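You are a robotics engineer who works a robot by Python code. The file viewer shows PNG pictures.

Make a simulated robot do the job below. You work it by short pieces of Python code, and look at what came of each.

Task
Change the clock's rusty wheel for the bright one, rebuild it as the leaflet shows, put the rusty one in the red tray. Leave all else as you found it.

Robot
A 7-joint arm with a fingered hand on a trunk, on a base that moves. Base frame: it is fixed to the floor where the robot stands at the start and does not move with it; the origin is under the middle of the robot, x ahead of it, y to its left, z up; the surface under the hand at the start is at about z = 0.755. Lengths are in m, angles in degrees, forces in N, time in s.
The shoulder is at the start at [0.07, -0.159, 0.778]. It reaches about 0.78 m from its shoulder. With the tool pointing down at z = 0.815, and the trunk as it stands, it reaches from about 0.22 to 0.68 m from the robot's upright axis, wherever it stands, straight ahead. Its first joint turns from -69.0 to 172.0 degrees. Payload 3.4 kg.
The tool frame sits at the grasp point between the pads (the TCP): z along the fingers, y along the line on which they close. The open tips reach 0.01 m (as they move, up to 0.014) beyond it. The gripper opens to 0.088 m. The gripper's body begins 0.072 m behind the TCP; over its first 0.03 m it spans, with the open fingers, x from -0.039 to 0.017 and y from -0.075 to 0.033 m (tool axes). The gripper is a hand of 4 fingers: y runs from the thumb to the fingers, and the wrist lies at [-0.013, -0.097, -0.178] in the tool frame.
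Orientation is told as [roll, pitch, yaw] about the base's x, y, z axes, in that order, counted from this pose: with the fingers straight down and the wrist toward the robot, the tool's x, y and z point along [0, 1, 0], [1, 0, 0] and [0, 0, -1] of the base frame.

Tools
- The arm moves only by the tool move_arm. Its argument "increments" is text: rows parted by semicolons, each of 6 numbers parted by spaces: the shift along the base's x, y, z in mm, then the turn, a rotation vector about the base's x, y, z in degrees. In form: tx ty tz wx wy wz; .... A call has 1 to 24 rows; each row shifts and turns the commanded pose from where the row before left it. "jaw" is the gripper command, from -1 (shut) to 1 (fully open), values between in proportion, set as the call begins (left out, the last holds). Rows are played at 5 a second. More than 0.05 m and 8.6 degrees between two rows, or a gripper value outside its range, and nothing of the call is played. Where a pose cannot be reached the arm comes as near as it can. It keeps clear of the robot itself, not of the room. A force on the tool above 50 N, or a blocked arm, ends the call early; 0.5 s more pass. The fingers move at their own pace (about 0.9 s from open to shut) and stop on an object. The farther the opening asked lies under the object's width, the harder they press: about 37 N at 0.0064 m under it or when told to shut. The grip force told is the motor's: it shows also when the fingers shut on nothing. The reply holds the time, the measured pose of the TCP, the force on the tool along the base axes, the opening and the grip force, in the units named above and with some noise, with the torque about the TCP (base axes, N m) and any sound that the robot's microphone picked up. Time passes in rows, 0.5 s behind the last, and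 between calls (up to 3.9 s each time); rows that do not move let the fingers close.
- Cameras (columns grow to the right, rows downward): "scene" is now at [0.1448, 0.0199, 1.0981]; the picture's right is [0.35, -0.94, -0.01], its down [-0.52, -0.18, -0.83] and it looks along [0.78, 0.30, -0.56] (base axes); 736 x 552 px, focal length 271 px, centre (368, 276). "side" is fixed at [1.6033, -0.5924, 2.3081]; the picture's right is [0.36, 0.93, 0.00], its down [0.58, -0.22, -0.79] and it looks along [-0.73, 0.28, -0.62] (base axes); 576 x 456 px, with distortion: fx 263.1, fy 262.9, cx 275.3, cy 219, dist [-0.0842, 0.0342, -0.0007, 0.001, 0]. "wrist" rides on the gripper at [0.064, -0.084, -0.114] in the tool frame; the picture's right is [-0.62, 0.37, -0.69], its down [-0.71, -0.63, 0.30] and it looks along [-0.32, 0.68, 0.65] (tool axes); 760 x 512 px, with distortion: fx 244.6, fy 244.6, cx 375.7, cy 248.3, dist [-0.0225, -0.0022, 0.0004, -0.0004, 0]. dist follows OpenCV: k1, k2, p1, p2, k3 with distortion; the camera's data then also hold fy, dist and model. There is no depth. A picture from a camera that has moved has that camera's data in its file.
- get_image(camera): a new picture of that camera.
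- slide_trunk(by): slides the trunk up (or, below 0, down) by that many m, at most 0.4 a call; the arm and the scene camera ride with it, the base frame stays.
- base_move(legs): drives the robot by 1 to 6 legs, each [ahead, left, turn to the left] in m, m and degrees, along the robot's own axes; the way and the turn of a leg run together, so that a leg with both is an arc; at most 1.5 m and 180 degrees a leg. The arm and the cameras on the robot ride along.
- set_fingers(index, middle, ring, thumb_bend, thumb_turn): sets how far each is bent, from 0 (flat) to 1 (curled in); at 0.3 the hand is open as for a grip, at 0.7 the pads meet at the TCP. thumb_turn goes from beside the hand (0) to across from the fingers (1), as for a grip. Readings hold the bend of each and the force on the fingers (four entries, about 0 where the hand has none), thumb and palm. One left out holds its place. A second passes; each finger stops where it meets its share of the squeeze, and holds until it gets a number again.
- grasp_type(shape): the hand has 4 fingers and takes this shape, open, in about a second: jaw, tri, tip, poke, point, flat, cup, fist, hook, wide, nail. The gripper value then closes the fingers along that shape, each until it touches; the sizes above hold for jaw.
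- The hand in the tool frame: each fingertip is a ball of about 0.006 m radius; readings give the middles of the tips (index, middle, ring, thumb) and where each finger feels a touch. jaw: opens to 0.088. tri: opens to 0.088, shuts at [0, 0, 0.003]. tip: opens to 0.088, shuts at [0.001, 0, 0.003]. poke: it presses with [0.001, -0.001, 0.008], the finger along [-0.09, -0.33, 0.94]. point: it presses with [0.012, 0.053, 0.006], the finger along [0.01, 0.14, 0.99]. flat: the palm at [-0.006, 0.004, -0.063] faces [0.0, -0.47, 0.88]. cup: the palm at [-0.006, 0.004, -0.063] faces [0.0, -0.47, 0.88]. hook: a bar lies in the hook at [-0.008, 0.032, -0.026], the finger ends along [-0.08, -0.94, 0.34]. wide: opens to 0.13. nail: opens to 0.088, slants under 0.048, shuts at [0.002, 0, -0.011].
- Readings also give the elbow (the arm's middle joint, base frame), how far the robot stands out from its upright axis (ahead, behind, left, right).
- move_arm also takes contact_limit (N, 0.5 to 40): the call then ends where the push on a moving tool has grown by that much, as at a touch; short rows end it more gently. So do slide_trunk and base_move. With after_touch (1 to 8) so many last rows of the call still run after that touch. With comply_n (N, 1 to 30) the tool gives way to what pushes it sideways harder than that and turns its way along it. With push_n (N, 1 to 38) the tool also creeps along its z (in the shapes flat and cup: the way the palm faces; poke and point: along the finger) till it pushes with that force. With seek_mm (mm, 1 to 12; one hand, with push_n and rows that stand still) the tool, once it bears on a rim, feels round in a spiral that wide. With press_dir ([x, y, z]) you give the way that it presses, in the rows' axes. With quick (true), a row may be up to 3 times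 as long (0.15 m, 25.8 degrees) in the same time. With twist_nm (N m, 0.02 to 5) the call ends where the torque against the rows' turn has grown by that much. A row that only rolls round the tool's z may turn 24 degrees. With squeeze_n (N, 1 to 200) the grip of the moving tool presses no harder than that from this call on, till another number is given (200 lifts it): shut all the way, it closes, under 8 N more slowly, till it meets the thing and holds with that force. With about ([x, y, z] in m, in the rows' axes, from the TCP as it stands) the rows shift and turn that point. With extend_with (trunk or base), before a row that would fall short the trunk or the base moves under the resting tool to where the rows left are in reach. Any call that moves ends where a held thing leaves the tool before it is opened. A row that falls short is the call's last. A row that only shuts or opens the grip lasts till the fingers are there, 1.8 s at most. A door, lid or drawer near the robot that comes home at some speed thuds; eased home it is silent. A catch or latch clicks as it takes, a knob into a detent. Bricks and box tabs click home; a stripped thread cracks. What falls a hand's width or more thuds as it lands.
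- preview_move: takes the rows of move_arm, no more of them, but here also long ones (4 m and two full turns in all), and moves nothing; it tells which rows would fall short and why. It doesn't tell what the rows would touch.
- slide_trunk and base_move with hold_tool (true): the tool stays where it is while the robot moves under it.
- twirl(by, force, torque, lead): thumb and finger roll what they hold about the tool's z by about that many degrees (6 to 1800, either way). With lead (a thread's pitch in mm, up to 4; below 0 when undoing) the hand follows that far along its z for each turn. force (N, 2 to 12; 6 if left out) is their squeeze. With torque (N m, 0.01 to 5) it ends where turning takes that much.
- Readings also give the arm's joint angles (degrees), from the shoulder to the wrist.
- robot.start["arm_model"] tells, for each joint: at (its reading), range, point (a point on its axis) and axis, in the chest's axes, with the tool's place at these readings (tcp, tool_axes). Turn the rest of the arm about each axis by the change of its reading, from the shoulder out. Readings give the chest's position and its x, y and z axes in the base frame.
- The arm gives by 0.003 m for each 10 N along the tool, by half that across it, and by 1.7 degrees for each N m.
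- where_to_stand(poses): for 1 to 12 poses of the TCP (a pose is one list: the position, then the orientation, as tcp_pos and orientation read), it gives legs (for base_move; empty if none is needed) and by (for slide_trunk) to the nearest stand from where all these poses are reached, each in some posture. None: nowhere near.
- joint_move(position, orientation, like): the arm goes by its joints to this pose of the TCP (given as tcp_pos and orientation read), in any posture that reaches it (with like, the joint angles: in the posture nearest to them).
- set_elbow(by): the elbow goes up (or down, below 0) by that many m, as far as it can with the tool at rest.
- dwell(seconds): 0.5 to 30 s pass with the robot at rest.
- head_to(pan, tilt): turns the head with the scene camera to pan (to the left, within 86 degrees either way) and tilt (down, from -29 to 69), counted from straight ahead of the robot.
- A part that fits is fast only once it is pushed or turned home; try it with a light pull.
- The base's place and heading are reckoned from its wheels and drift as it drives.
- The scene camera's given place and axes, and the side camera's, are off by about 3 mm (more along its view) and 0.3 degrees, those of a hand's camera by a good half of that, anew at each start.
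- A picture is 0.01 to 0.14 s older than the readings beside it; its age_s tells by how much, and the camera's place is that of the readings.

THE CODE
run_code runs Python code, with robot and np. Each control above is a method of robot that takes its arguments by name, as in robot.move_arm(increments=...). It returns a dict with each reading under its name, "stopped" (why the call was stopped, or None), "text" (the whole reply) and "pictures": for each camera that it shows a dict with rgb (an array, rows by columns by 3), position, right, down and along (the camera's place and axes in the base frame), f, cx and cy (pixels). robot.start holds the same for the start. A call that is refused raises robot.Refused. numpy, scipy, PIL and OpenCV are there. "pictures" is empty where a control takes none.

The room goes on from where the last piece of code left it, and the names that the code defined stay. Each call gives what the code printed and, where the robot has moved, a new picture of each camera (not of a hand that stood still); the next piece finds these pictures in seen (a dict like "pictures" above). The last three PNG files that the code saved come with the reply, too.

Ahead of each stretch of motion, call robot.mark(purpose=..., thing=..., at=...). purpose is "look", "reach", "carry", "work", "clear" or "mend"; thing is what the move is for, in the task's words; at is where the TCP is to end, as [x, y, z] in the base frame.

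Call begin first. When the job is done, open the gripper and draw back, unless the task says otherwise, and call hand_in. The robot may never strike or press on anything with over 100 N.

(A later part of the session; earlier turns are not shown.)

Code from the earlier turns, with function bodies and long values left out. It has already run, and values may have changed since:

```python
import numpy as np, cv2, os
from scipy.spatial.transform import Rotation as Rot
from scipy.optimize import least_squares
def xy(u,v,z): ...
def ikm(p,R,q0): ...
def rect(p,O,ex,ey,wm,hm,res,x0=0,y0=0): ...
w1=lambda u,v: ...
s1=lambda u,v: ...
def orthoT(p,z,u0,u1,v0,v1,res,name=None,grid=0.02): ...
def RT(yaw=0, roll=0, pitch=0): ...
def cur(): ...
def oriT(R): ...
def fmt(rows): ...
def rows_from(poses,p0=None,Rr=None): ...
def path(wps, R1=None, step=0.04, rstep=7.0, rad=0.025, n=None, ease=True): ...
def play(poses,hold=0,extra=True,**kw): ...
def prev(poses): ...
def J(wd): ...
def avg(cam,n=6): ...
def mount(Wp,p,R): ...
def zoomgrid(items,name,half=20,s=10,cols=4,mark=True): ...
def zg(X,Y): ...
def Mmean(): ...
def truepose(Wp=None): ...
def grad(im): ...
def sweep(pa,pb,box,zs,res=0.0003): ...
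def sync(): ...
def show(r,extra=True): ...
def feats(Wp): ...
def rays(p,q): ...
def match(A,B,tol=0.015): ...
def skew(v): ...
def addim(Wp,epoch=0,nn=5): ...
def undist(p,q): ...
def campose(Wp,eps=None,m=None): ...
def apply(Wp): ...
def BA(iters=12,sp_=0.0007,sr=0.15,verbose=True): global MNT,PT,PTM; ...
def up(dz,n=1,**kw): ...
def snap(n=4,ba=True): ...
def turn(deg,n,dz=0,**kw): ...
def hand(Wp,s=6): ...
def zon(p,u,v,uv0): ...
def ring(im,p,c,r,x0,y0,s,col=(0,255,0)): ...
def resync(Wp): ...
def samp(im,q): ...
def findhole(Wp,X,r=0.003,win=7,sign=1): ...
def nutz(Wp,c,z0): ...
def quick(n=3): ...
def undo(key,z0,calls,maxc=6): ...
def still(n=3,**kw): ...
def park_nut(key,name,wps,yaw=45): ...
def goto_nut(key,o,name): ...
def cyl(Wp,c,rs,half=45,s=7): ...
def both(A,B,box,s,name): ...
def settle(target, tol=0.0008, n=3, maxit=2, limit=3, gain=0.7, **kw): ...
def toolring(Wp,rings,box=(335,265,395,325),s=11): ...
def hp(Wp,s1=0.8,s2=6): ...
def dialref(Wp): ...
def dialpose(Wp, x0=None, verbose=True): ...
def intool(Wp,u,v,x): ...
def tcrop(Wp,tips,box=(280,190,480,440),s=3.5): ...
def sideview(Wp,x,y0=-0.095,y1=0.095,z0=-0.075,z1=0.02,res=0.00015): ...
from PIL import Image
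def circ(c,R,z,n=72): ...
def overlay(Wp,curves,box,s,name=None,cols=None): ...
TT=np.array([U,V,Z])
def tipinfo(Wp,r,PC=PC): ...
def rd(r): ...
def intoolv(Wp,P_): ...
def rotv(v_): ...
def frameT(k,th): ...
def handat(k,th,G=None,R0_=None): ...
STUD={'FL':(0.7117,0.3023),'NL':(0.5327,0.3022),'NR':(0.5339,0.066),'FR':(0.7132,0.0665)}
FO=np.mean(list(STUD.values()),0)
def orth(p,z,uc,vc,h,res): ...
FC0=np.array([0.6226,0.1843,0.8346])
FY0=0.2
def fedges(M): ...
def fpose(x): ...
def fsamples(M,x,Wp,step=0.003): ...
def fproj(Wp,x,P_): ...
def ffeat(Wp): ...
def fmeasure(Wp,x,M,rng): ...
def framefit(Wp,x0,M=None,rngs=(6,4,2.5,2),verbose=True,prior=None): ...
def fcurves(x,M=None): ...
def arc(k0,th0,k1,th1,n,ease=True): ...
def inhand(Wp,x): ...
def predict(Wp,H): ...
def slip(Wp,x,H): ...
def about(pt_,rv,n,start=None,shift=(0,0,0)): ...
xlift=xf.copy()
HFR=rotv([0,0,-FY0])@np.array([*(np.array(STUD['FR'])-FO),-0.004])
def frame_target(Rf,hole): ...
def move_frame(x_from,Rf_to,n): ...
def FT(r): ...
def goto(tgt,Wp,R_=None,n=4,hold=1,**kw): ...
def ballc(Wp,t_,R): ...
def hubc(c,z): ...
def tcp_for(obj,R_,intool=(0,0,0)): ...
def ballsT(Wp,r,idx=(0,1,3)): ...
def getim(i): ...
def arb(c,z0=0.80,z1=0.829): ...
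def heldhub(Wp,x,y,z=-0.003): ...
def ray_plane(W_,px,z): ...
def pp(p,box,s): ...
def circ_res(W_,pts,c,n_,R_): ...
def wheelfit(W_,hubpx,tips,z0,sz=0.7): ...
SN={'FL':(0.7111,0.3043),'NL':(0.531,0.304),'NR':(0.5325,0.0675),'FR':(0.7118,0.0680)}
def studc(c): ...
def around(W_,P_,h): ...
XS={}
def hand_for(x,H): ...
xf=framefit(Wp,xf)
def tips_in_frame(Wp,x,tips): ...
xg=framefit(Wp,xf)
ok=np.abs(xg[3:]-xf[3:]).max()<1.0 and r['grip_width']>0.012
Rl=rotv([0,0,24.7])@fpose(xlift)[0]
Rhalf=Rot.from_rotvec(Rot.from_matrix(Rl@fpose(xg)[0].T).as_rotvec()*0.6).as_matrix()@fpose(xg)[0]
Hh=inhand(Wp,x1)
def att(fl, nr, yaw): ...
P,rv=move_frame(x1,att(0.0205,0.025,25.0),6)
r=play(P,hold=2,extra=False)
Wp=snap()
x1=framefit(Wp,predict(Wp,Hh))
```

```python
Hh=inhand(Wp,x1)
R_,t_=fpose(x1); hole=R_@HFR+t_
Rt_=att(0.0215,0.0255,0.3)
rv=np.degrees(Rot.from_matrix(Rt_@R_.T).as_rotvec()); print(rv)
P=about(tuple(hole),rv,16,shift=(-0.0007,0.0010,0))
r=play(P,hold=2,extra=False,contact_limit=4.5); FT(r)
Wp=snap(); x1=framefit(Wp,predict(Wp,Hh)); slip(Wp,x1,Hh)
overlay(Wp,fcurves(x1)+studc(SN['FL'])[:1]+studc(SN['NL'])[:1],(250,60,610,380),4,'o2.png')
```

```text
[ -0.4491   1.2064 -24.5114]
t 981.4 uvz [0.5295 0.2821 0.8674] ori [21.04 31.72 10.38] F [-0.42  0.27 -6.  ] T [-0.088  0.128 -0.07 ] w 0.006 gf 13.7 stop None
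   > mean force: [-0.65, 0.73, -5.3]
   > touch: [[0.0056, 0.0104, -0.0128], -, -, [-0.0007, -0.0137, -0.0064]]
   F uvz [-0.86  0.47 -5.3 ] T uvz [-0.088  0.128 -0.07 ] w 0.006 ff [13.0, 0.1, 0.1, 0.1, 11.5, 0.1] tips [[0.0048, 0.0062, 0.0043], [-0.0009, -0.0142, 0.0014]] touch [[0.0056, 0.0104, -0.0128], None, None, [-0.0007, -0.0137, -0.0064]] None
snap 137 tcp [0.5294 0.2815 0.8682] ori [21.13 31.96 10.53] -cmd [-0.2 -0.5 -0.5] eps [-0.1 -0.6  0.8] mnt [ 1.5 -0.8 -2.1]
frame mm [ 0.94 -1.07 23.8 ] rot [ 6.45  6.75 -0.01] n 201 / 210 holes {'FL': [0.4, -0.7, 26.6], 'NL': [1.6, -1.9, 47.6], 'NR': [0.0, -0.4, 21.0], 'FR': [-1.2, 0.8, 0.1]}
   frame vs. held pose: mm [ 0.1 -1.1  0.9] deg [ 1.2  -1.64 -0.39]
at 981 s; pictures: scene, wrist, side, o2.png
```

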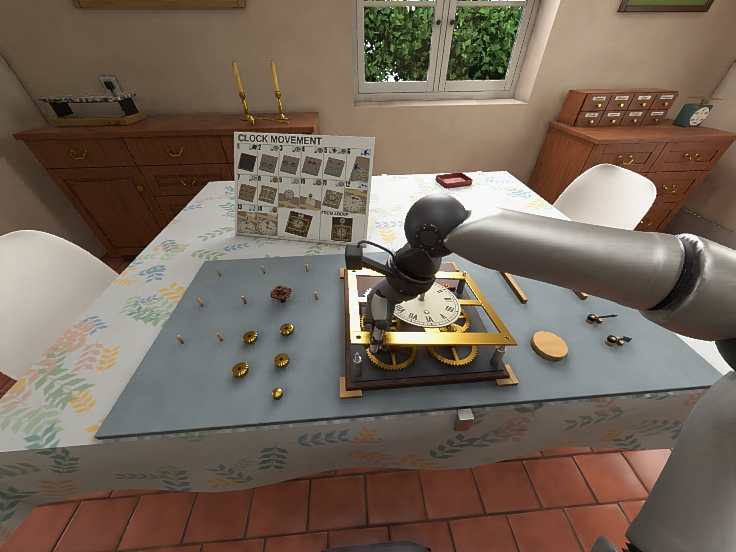

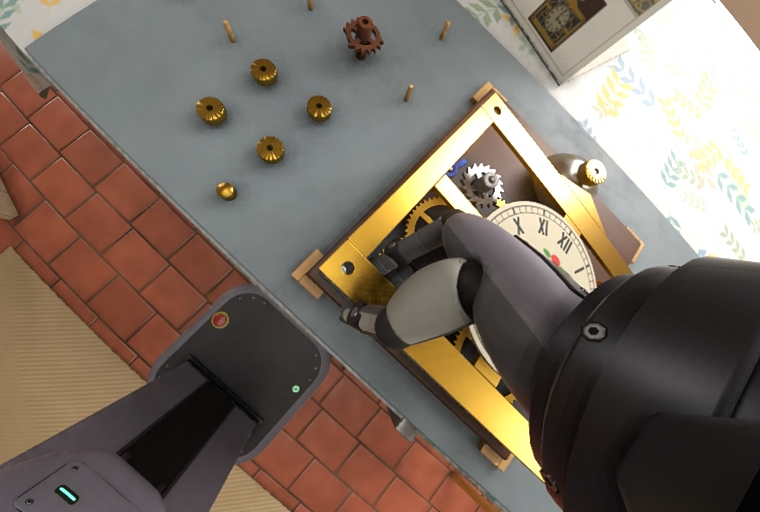

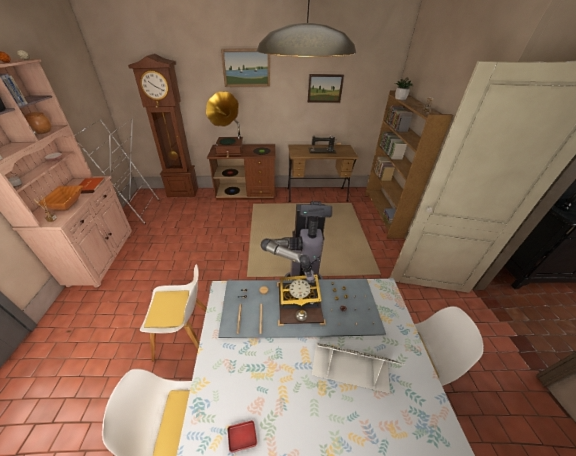

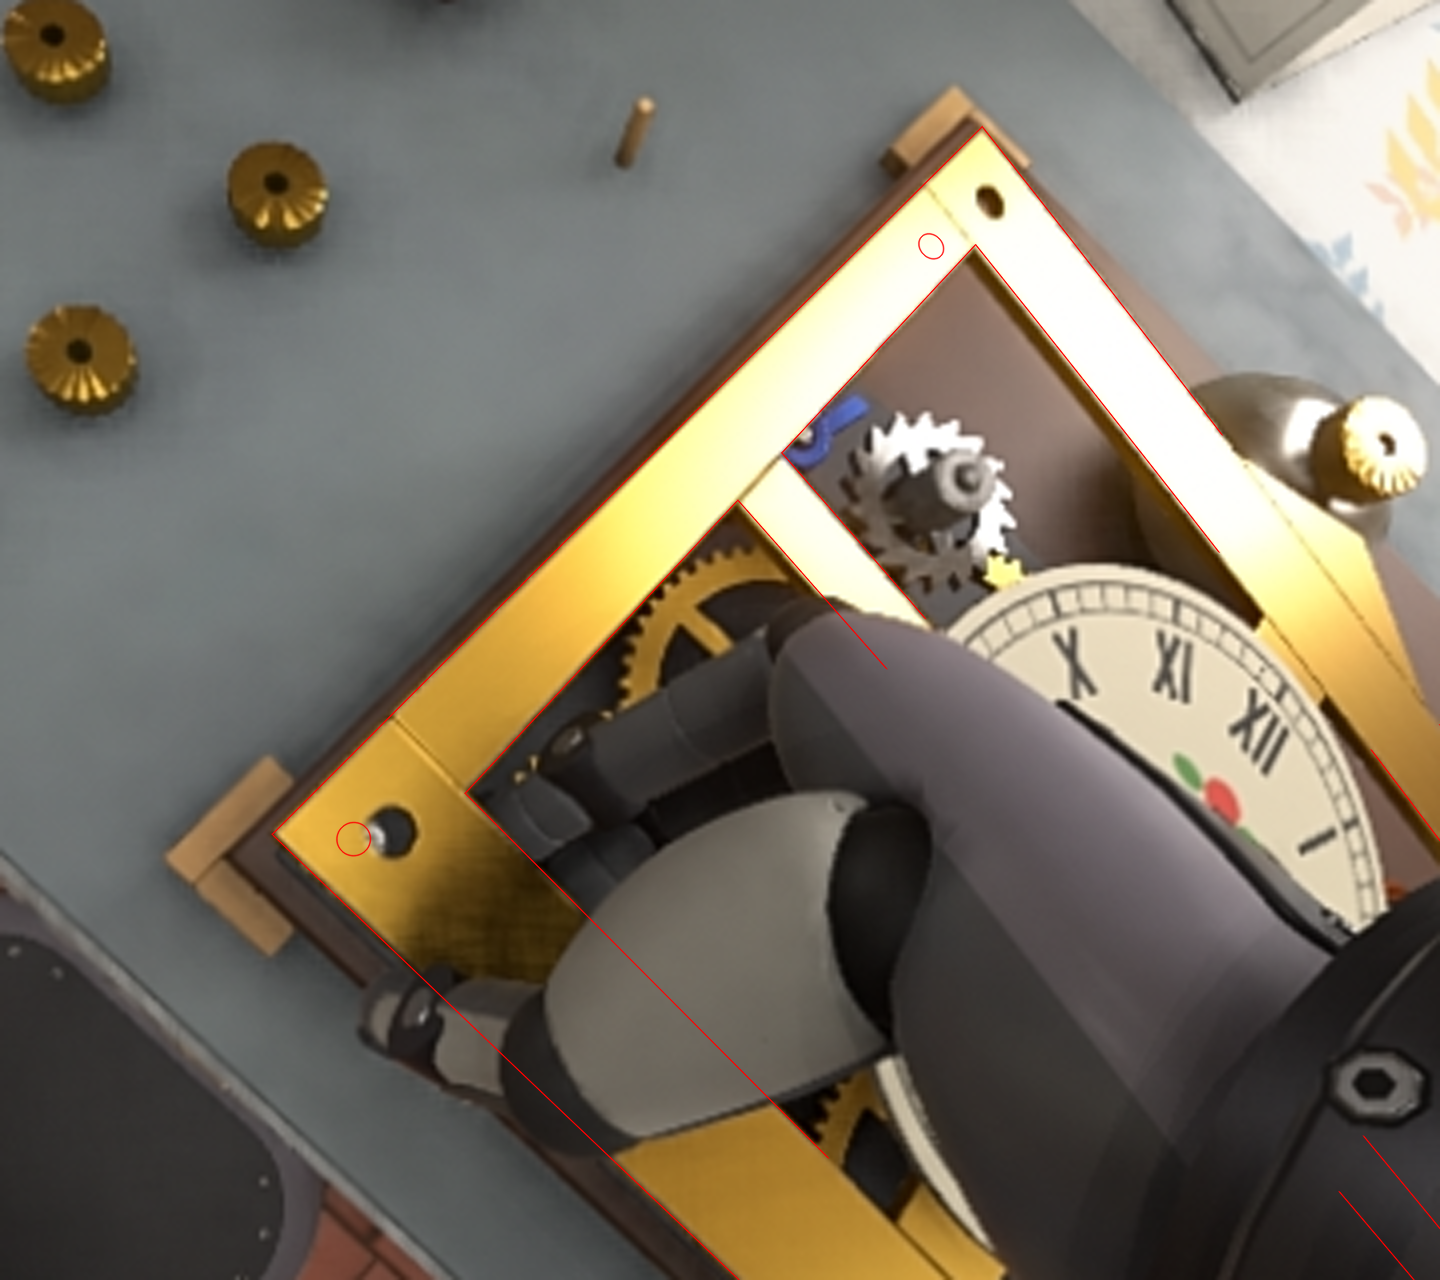

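```python
def holec(x,k,R_=0.004,dz=0.0):
    Rf,t_=fpose(x); c=rotv([0,0,-FY0])@np.array([*(np.array(STUD[k])-FO),dz]); a=np.linspace(0,2*np.pi,50)
    return np.array([Rf@(c+R_*np.array([np.cos(t),np.sin(t),0]))+t_ for t in a])@TT
def holep(x,k,dz=-0.004):
    Rf,t_=fpose(x); return Rf@(rotv([0,0,-FY0])@np.array([*(np.array(STUD[k])-FO),dz]))+t_
def studc(c): return [circ(c,0.0022,0.8455),circ(c,0.003,0.8445),circ(c,0.003,0.8306),circ(c,0.0068,0.8298)]
rows=[]
for i,ks in ((132,('FL','NL','NR')),(136,('FL','NL'))):
    W_=getim(i); rows+= [overlay(W_,studc(SN[k]),around(W_,(*SN[k],0.836),18),14) for k in ks]
W_=getim(131); rows+=[overlay(W_,studc(SN['NL']),around(W_,(*SN['NL'],0.836),28),9)]
rows+=[overlay(Wp,[holec(x1,k)],around(Wp,holep(x1,k),18),14) for k in ('FL','NL')]
W_=getim(132); x132=framefit(W_,XS[111]); rows+=[overlay(W_,[holec(x132,'NR')],around(W_,holep(x132,'NR'),18),14)]
Image.fromarray(np.vstack([np.hstack(rows[i:i+3]) for i in (0,3,6)])).save('o.png')
```

```text
frame mm [-42.81 -49.17  -1.25] rot [-0.1   0.18 25.47] n 213 / 266 holes {'FL': [-102.5, -22.4, -1.7], 'NL': [-85.0, -99.4, -1.1], 'NR': [16.4, -75.9, -0.8], 'FR': [-1.2, 1.2, -1.4]}
at 981 s; pictures: o.png
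```

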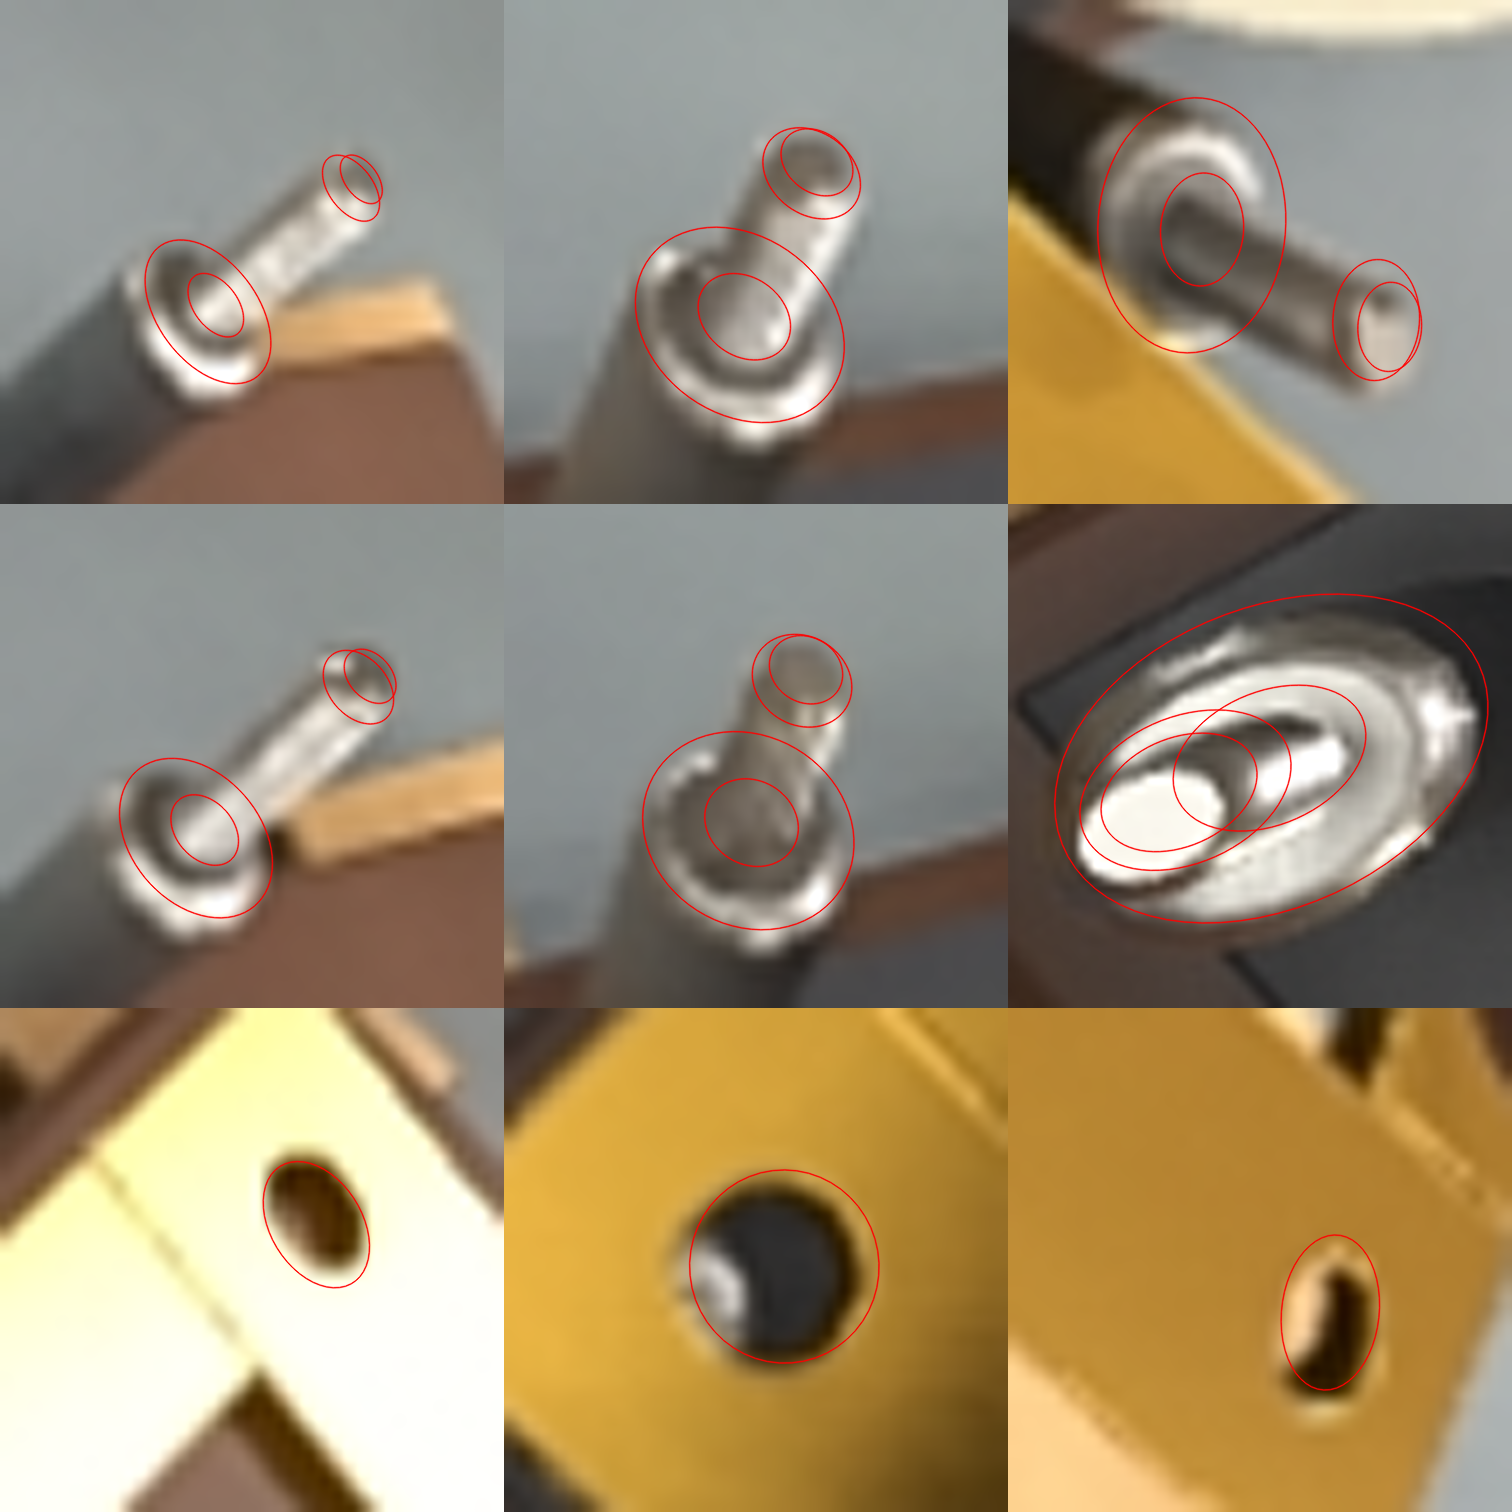

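```python
AL={'FL':(-0.8,1.2),'NL':(-1.3,0.9),'NR':(-1.0,1.3),'FR':(-1.3,1.4)}
def xfrom(Rf,hole):
    t_=hole-Rf@HFR
    return np.r_[t_-FC0,np.degrees(Rot.from_matrix(Rf@rotv([0,0,-FY0])).as_rotvec())]
def herr(x): return {k:np.round((holep(x,k)-np.array([*STUD[k],0.8306]))*1000-np.array([*AL[k],0]),1) for k in STUD}
def aligned(fl,nr,w={'FL':1,'NR':1,'FR':0.5,'NL':0.0},z0=0.0):
    def mk(y): return xfrom(att(fl,nr,y[2]),np.array([STUD['FR'][0]+y[0]/1e3,STUD['FR'][1]+y[1]/1e3,0.8306+z0]))
    def res(y):
        x=mk(y); return np.concatenate([w[k]*((holep(x,k)[:2]-np.array(STUD[k]))*1000-np.array(AL[k])) for k in STUD])
    return mk(least_squares(res,[0,0,0.]).x)
def to_frame(x_from,x_to,n,start=None):
    Ra,ta=fpose(x_from);Rb,tb=fpose(x_to); ha=Ra@HFR+ta; hb=Rb@HFR+tb
    rv=np.degrees(Rot.from_matrix(Rb@Ra.T).as_rotvec()); sh=hb-ha; sh[2]=0
    print('rv',np.round(rv,2),'shift',np.round(sh*1000,1))
    return about(tuple(ha),rv,n,start=start,shift=tuple(sh))
print(herr(x1))
xa=aligned(0.0165,0.0185); print(herr(xa))
Hh=inhand(Wp,x1)
r=play(to_frame(x1,xa,5),hold=2,extra=False); FT(r)
Wp=snap(); x1=framefit(Wp,predict(Wp,Hh)); slip(Wp,x1,Hh); print(herr(x1))
def stud_views(name):
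    a=[overlay(Wp,[holec(x1,k)]+studc(SN[k])[:1],around(Wp,holep(x1,k),25),14) for k in ('FL','NL')]
    S=avg('scene',6); b=cv2.resize(S['rgb'][325:375,475:525].astype(np.uint8),None,fx=14,fy=14,interpolation=cv2.INTER_CUBIC)
    Image.fromarray(np.hstack(a+[b])).save(name)
stud_views('o.png')
```

```text
{'FL': array([ 1.2, -1.9, 26.6]), 'NL': array([ 2.9, -2.8, 47.6]), 'NR': array([ 1. , -1.7, 21. ]), 'FR': array([ 0.1, -0.6,  0.1])}
{'FL': array([ 0. , -0. , 16.5]), 'NL': array([ 1.5, -0.2, 35. ]), 'NR': array([ 0.1, -0. , 18.5]), 'FR': array([-0.6,  0.3,  0. ])}
rv [-2.45 -0.81  0.05] shift [-0.6  1.   0. ]
t 983.1 uvz [0.5294 0.2826 0.856 ] ori [18.16 31.49  8.9 ] F [ 1.08 -1.52 -5.9 ] T [-0.037  0.103 -0.1  ] w 0.006 gf 13.4 stop None
   > mean force: [0.3, -1.82, -5.51]
   > touch: [[0.0067, 0.0112, -0.0131], -, -, [-0.0016, -0.0133, -0.0059]]
   F uvz [ 0.9  -1.61 -5.51] T uvz [-0.037  0.103 -0.1  ] w 0.006 ff [13.7, 0.0, 0.0, 0.0, 11.1, 0.1] tips [[0.0037, 0.0063, 0.004], [-0.0009, -0.0142, 0.0014]] touch [[0.0067, 0.0112, -0.0131], None, None, [-0.0016, -0.0133, -0.0059]] None
snap 138 tcp [0.5291 0.2835 0.8564] ori [18.14 31.6   8.8 ] -cmd [ 0.8 -0.7 -0.5] eps [-0.2  0.9  0.4] mnt [ 1.5 -0.8 -2. ]
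frame mm [ 0.71  0.18 17.46] rot [ 3.87  6.06 -0.23] n 201 / 211 holes {'FL': [0.4, 0.2, 16.0], 'NL': [1.4, 0.3, 34.9], 'NR': [-0.4, 0.8, 18.9], 'FR': [-1.4, 0.7, 0.0]}
   frame vs. held pose: mm [ 0.2 -0.2  0. ] deg [-0.13  0.1   0.03]
{'FL': array([ 1.2, -1. , 16. ]), 'NL': array([ 2.7, -0.6, 34.9]), 'NR': array([ 0.6, -0.5, 18.9]), 'FR': array([-0.1, -0.7,  0. ])}
at 983 s; pictures: scene, wrist, side
```

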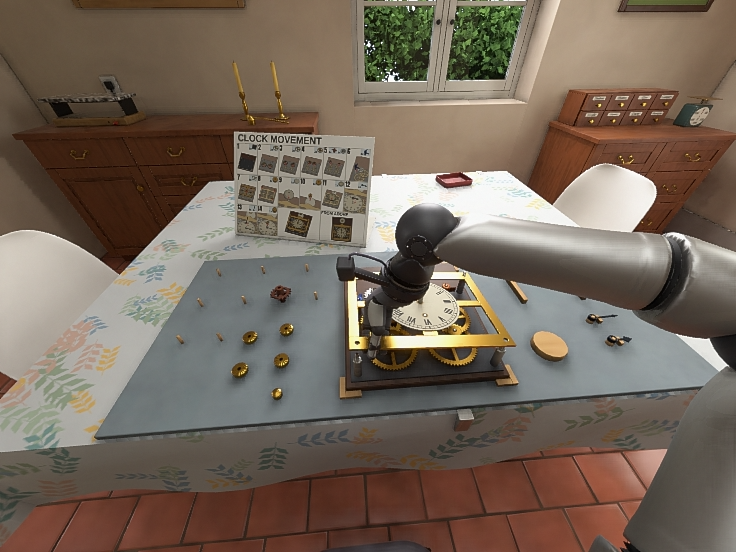

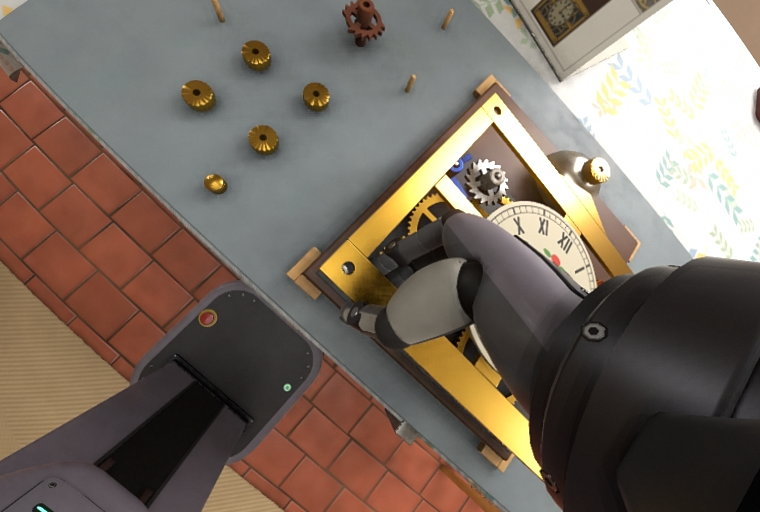

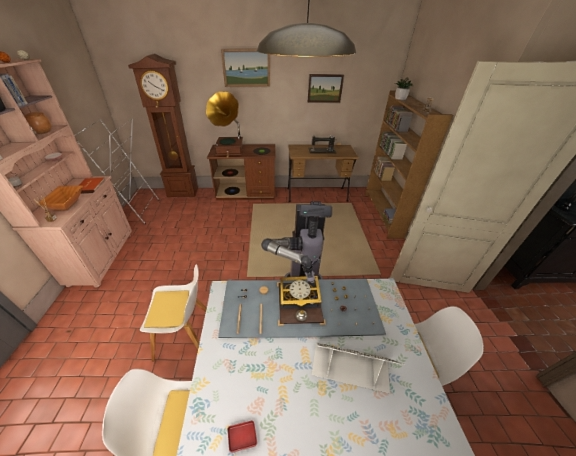

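```python
Hh=inhand(Wp,x1)
R_,t_=fpose(x1); hole=R_@HFR+t_
def with_yaw(fl,nr,hole,key='FL',ax=0,tgt=0.0):
    f=lambda y: [((holep(xfrom(att(fl,nr,y[0]),hole),key)[ax]-STUD[key][ax])*1000-AL[key][ax])-tgt]
    return xfrom(att(fl,nr,least_squares(f,[0.]).x[0]),hole)
xa=with_yaw(0.0160,0.0190,hole,tgt=-0.3); xb=with_yaw(0.0100,0.0185,hole,tgt=-0.2); print(herr(xa),herr(xb))
P=to_frame(x1,xa,2); P+=to_frame(xa,xb,4,start=P[-1])
r=play(P,hold=2,extra=False); FT(r)
Wp=snap(); x1=framefit(Wp,predict(Wp,Hh)); slip(Wp,x1,Hh); print(herr(x1))
def stud_views(name):
    a=[overlay(Wp,[holec(x1,k)]+studc(SN[k])[:1],around(Wp,holep(x1,k),25),12) for k in ('FL','NL')]
    S=avg('scene',6); b=cv2.resize(S['rgb'][325:375,475:525].astype(np.uint8),None,fx=12,fy=12,interpolation=cv2.INTER_CUBIC)
    Image.fromarray(np.hstack(a+[b])).save(name)
stud_views('o.png')
```

```text
{'FL': array([-0.3, -1. , 16.1]), 'NL': array([ 1.2, -1.8, 35.1]), 'NR': array([ 0.6, -1.6, 19.1]), 'FR': array([-0.1, -0.7,  0. ])} {'FL': array([-0.2, -0.7, 10.1]), 'NL': array([ 1.3, -0.9, 28.6]), 'NR': array([ 0.6, -1.1, 18.6]), 'FR': array([-0.1, -0.7,  0. ])}
rv [0.   0.04 0.37] shift [0. 0. 0.]
rv [-1.46 -0.17 -0.03] shift [-0.  0.  0.]
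t 984.8 uvz [0.528  0.2833 0.851 ] ori [16.43 31.58  8.23] F [ 0.08 -1.99 -5.8 ] T [-0.062  0.084 -0.09 ] w 0.006 gf 13.0 stop None
   > mean force: [-0.45, -2.13, -5.9]
   > touch: [[0.0063, 0.0098, -0.0128], -, -, [-0.0005, -0.0133, -0.0058]]
   F uvz [ 0.3  -2.16 -5.9 ] T uvz [-0.062  0.084 -0.09 ] w 0.006 ff [13.1, 0.0, 0.0, 0.0, 11.1, 0.0] tips [[0.0043, 0.0063, 0.0027], [-0.0009, -0.0142, 0.0014]] touch [[0.0063, 0.0098, -0.0128], None, None, [-0.0005, -0.0133, -0.0058]] None
snap 139 tcp [0.5277 0.2833 0.8512] ori [16.38 31.63  8.25] -cmd [ 0.7 -0.4  0.2] eps [-0.3 -0.   0.2] mnt [ 1.5 -0.8 -2. ]
frame mm [-0.04  0.29 14.88] rot [ 3.2   5.22 -0.02] n 198 / 208 holes {'FL': [-0.7, 0.6, 13.4], 'NL': [0.0, 0.2, 29.7], 'NR': [-0.7, 0.6, 16.4], 'FR': [-1.4, 0.9, 0.1]}
   frame vs. held pose: mm [ 0.  -0.2 -0.3] deg [ 0.82 -0.65 -0.09]
{'FL': array([ 0.1, -0.6, 13.4]), 'NL': array([ 1.3, -0.7, 29.7]), 'NR': array([ 0.3, -0.7, 16.4]), 'FR': array([-0.1, -0.5,  0.1])}
at 985 s; pictures: scene, wrist, side, o.png
```

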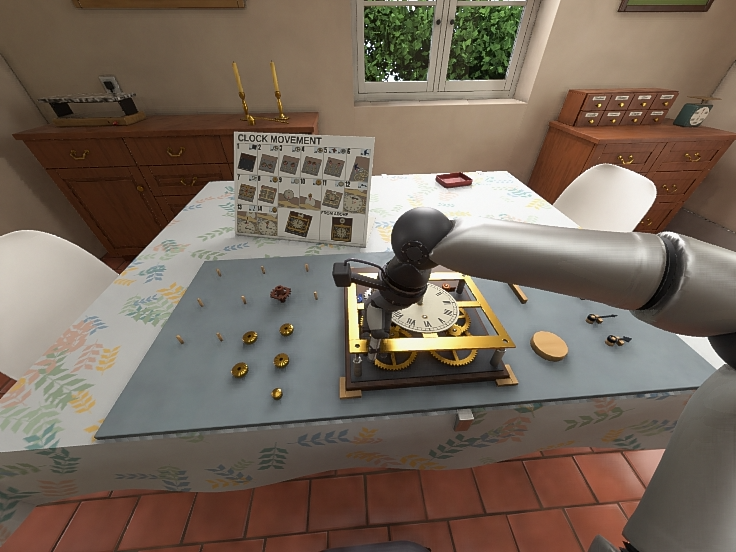

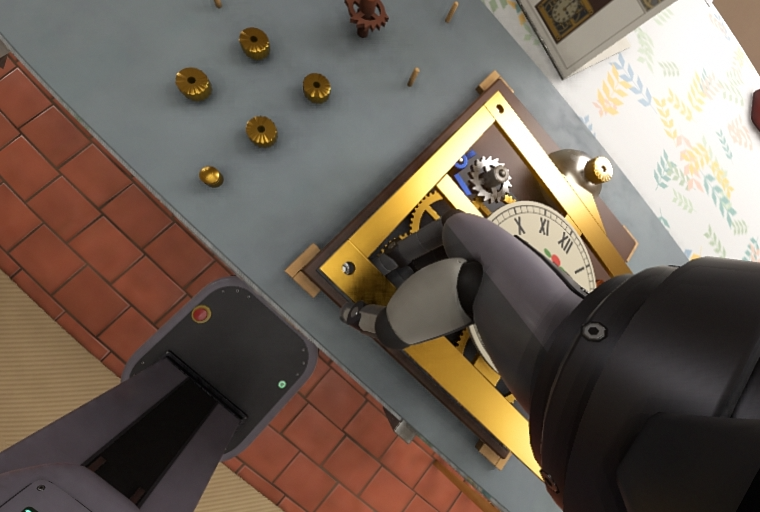

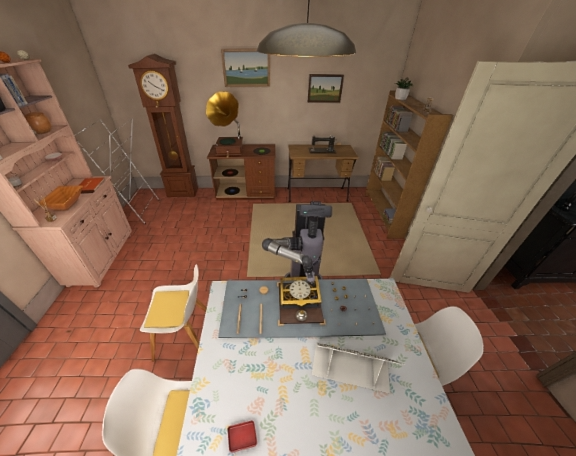

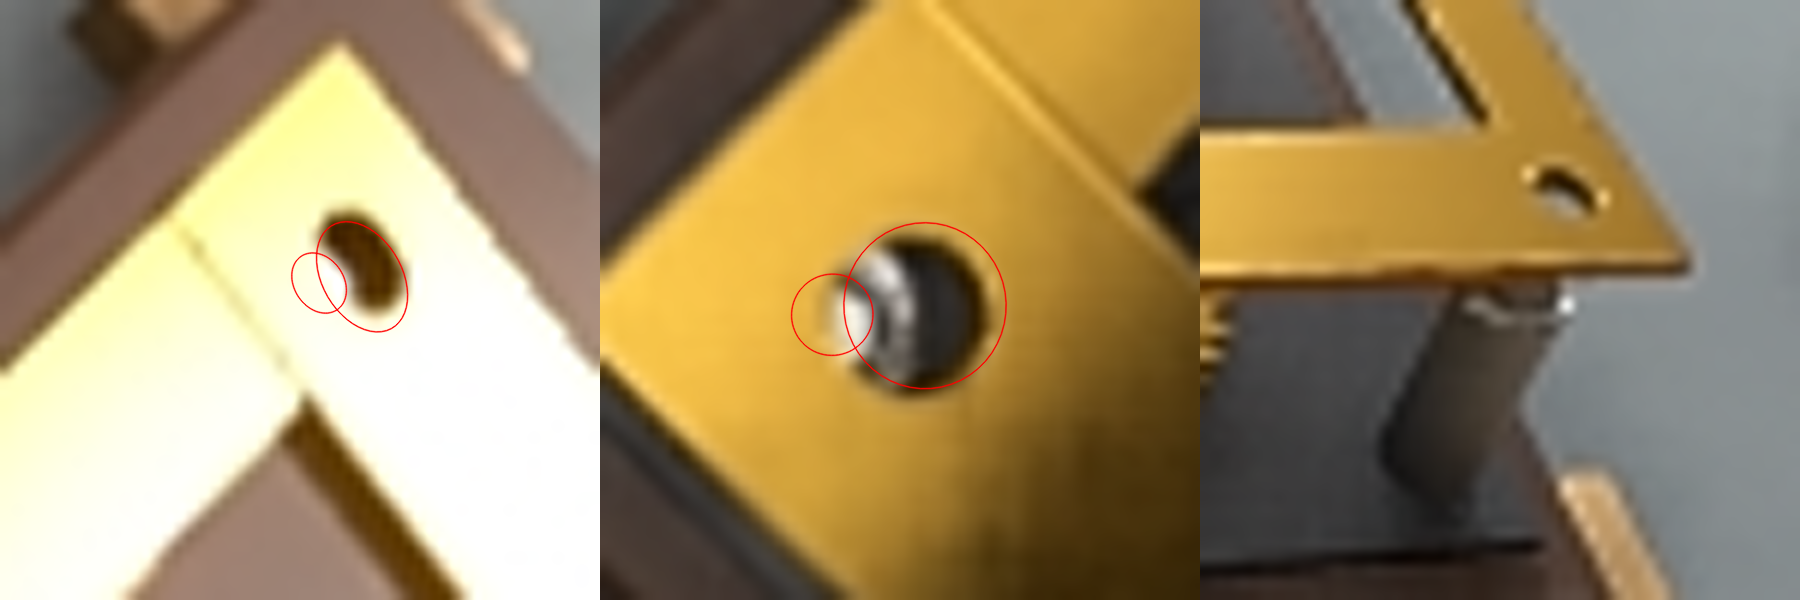

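```python
Hh=inhand(Wp,x1)
R_,t_=fpose(x1); hole=R_@HFR+t_
xb=with_yaw(0.0075,0.0110,hole+np.array([0,-0.0002,0]),tgt=0.1); print(herr(xb))
P=to_frame(x1,xb,6)
r=play(P,hold=2,extra=False); FT(r)
Wp=snap(); x1=framefit(Wp,predict(Wp,Hh)); slip(Wp,x1,Hh); print(herr(x1))
stud_views('o.png')
```

```text
{'FL': array([ 0.1, -0.6,  7.7]), 'NL': array([ 0.9, -0.1, 18.7]), 'NR': array([-0.1, -0.4, 11.2]), 'FR': array([-0.1, -0.7,  0.1])}
rv [-1.39 -1.69 -0.07] shift [ 0.  -0.2  0. ]
t 986.9 uvz [0.5276 0.285  0.8399] ori [14.44 30.28  7.33] F [-0.27 -0.42 -6.6 ] T [-0.053  0.119 -0.09 ] w 0.0049 gf 13.1 stop None
   > mean force: [-0.24, -0.49, -5.7]
   > touch: [[0.0066, 0.0095, -0.0129], -, -, [0.0007, -0.0138, -0.0063]]
   F uvz [-0.06 -0.54 -5.7 ] T uvz [-0.053  0.119 -0.09 ] w 0.0049 ff [13.3, 0.0, 0.0, 0.0, 10.9, 0.0] tips [[0.0057, 0.0058, 0.0037], [0.0002, -0.0133, 0.0015]] touch [[0.0066, 0.0095, -0.0129], None, None, [0.0007, -0.0138, -0.0063]] None
snap 140 tcp [0.5274 0.2835 0.8407] ori [14.4  30.28  7.34] -cmd [ 0.5 -0.7  0.4] eps [-0.2 -1.5  0.8] mnt [ 1.5 -0.8 -2. ]
frame mm [-0.55  0.96  9.4 ] rot [ 1.97  3.47 -0.03] n 204 / 210 holes {'FL': [-1.0, 1.1, 8.1], 'NL': [-0.7, 1.0, 18.9], 'NR': [-1.1, 1.2, 10.7], 'FR': [-1.4, 1.3, -0.1]}
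   frame vs. held pose: mm [-0.3  0.3 -0.2] deg [ 0.27 -0.19 -0.1 ]
{'FL': array([-0.2, -0.1,  8.1]), 'NL': array([ 0.6,  0.1, 18.9]), 'NR': array([-0.1, -0.1, 10.7]), 'FR': array([-0.1, -0.1, -0.1])}
at 987 s; pictures: scene, wrist, side, o.png
```

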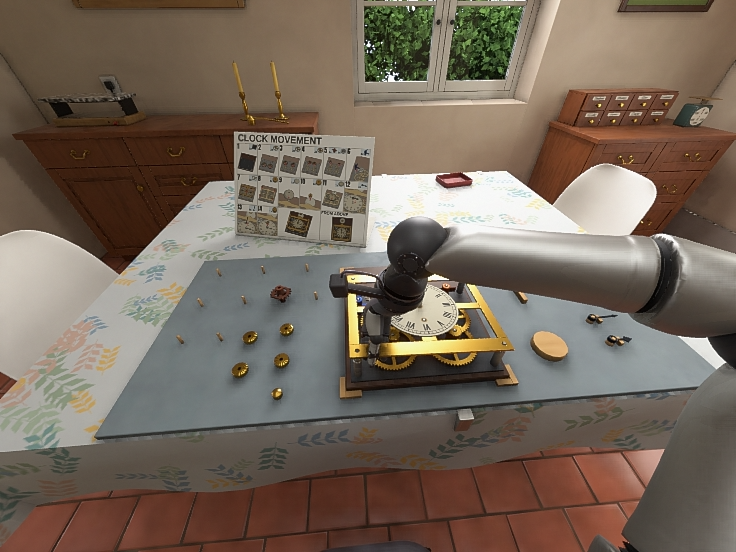

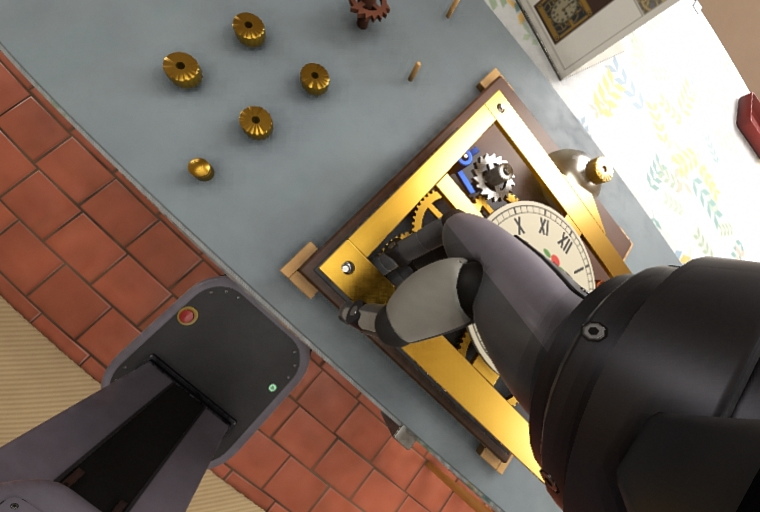

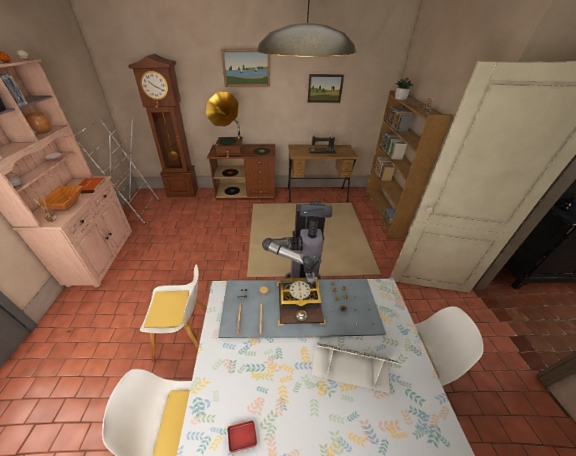

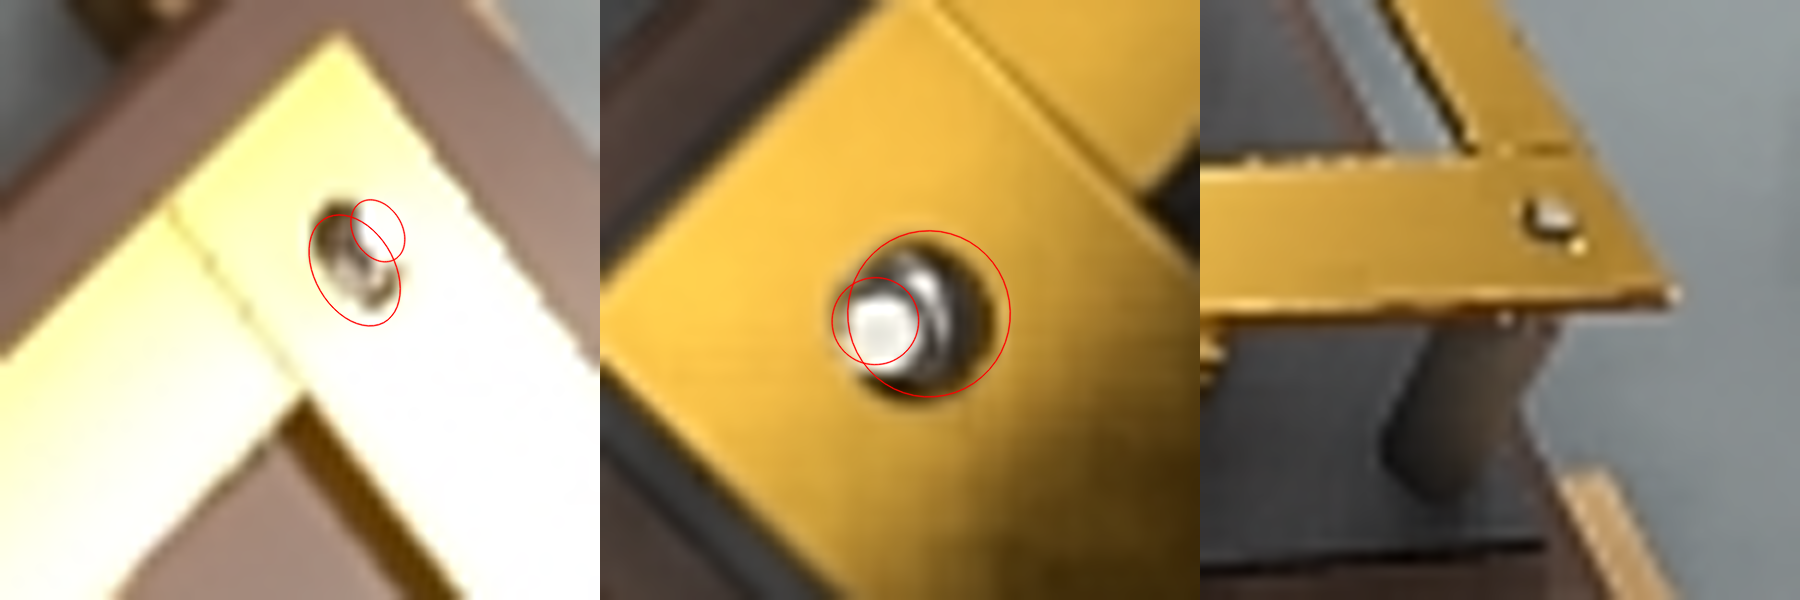

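```python
tips_in_frame(Wp,x1,r['fingertips'])
print('NL hole in frame',np.round(rotv([0,0,-FY0])@np.array([*(np.array(STUD['NL'])-FO),0])*1000,1))
# height of the big left wheel from two views
W131=getim(131);W136=getim(136)
for z in (0.792,0.798,0.804):
    print(z,[np.round(ray_plane(W131,p,z),4) for p in ((108,430),(118,397),(150,355),(170,499))])
print('hub',ray_plane(W131,(221.5,417),0.829),ray_plane(W136,(180+826/3,60+372/3),0.829))
hc=ray_plane(W131,(221.5,417),0.829)
a=overlay(W131,[circ(hc,0.047,z) for z in (0.792,0.798,0.804)],(90,320,290,512),4,cols=[(255,0,0),(0,255,0),(0,0,255)])
b=overlay(W136,[circ(hc,0.047,z) for z in (0.792,0.798,0.804)],(380,130,480,226),8,cols=[(255,0,0),(0,255,0),(0,0,255)])
Image.fromarray(np.hstack([a,b])).save('o.png')
```

```text
tip in frame mm [-90.  106.1 -17.3]
   tip in frame mm [-92.9  91.1 -13.9]
   tip in frame mm [-93.1  76.1 -17.3]
   tip in frame mm [-105.8   98.6   -7.7]
NL hole in frame [-89.8 118.3   0. ]
0.792 [array([0.4554, 0.2752]), array([0.5486, 0.2802]), array([0.5706, 0.2902]), array([0.4484, 0.2039])]
0.798 [array([0.4584, 0.2758]), array([0.549 , 0.2806]), array([0.5703, 0.2904]), array([0.4515, 0.2065])]
0.804 [array([0.4613, 0.2764]), array([0.4627, 0.2924]), array([0.57  , 0.2906]), array([0.4547, 0.209 ])]
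hub [0.5753 0.2404] [0.5759 0.2399]
at 987 s; pictures: o.png
```

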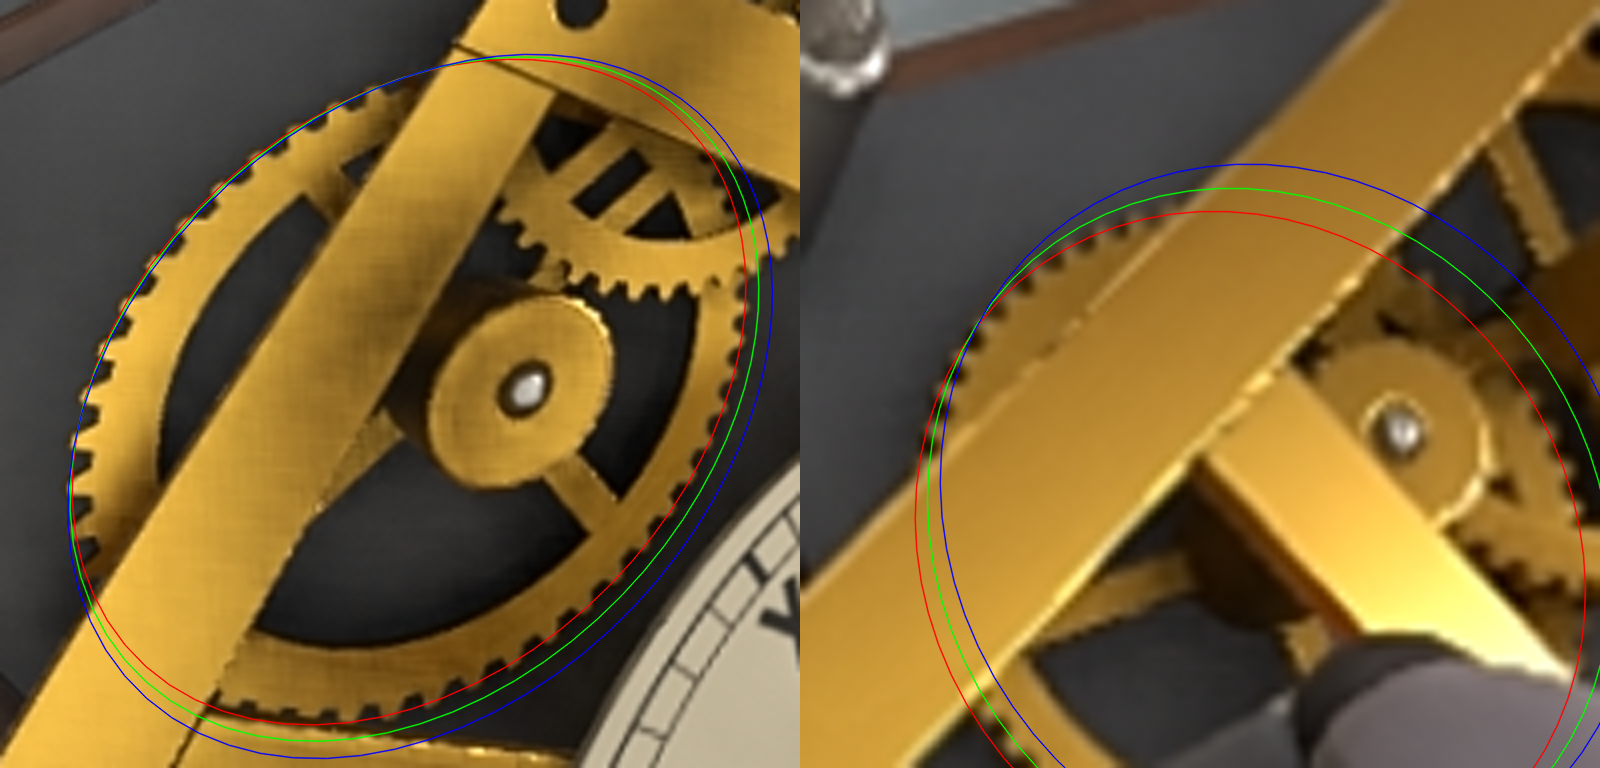

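```python
Hh=inhand(Wp,x1)
R_,t_=fpose(x1); hole=R_@HFR+t_
xb=aligned(-0.0003,-0.0003); print(herr(xb))
P=to_frame(x1,xb,10)
r=play(P,hold=2,extra=False,contact_limit=6.0); FT(r)
Wp=snap(); x1=framefit(Wp,predict(Wp,Hh)); slip(Wp,x1,Hh); print(herr(x1))
stud_views('o.png')
```

```text
{'FL': array([-0. ,  0. , -0.3]), 'NL': array([ 0.5,  0.4, -0.6]), 'NR': array([-0. ,  0. , -0.3]), 'FR': array([ 0.3, -0.2,  0. ])}
rv [-2.04 -3.56 -0.02] shift [ 0.4 -0.1  0. ]
t 989.5 uvz [0.5267 0.2825 0.8232] ori [11.86 26.69  6.07] F [ 0.4   0.36 -5.7 ] T [-0.059  0.075 -0.08 ] w 0.0049 gf 13.6 stop None
   > mean force: [0.27, -0.6, -5.48]
   > touch: [[0.0063, 0.0099, -0.0129], -, -, [-0.0001, -0.0128, -0.0058]]
   F uvz [ 0.46 -0.47 -5.48] T uvz [-0.059  0.075 -0.08 ] w 0.0049 ff [12.8, 0.0, 0.0, 0.0, 10.6, 0.1] tips [[0.0052, 0.0059, 0.0032], [0.0002, -0.0133, 0.0015]] touch [[0.0063, 0.0099, -0.0129], None, None, [-0.0001, -0.0128, -0.0058]] None
snap 141 tcp [0.5267 0.2831 0.8223] ori [11.87 26.75  6.16] -cmd [-0.6 -1.1  1.2] eps [ 0.1  0.5 -0.9] mnt [ 1.5 -0.8 -2. ]
frame mm [-1.56  1.06  0.4 ] rot [-0.17  0.73  0.1 ] n 194 / 208 holes {'FL': [-2.1, 1.3, -1.1], 'NL': [-2.1, 0.9, 1.2], 'NR': [-1.7, 0.9, 1.9], 'FR': [-1.7, 1.3, -0.4]}
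   frame vs. held pose: mm [0.1 0.2 0.1] deg [-0.34  1.03  0.1 ]
{'FL': array([-1.3,  0.1, -1.1]), 'NL': array([-0.8,  0. ,  1.2]), 'NR': array([-0.7, -0.4,  1.9]), 'FR': array([-0.4, -0.1, -0.4])}
at 990 s; pictures: scene, wrist, side, o.png
```

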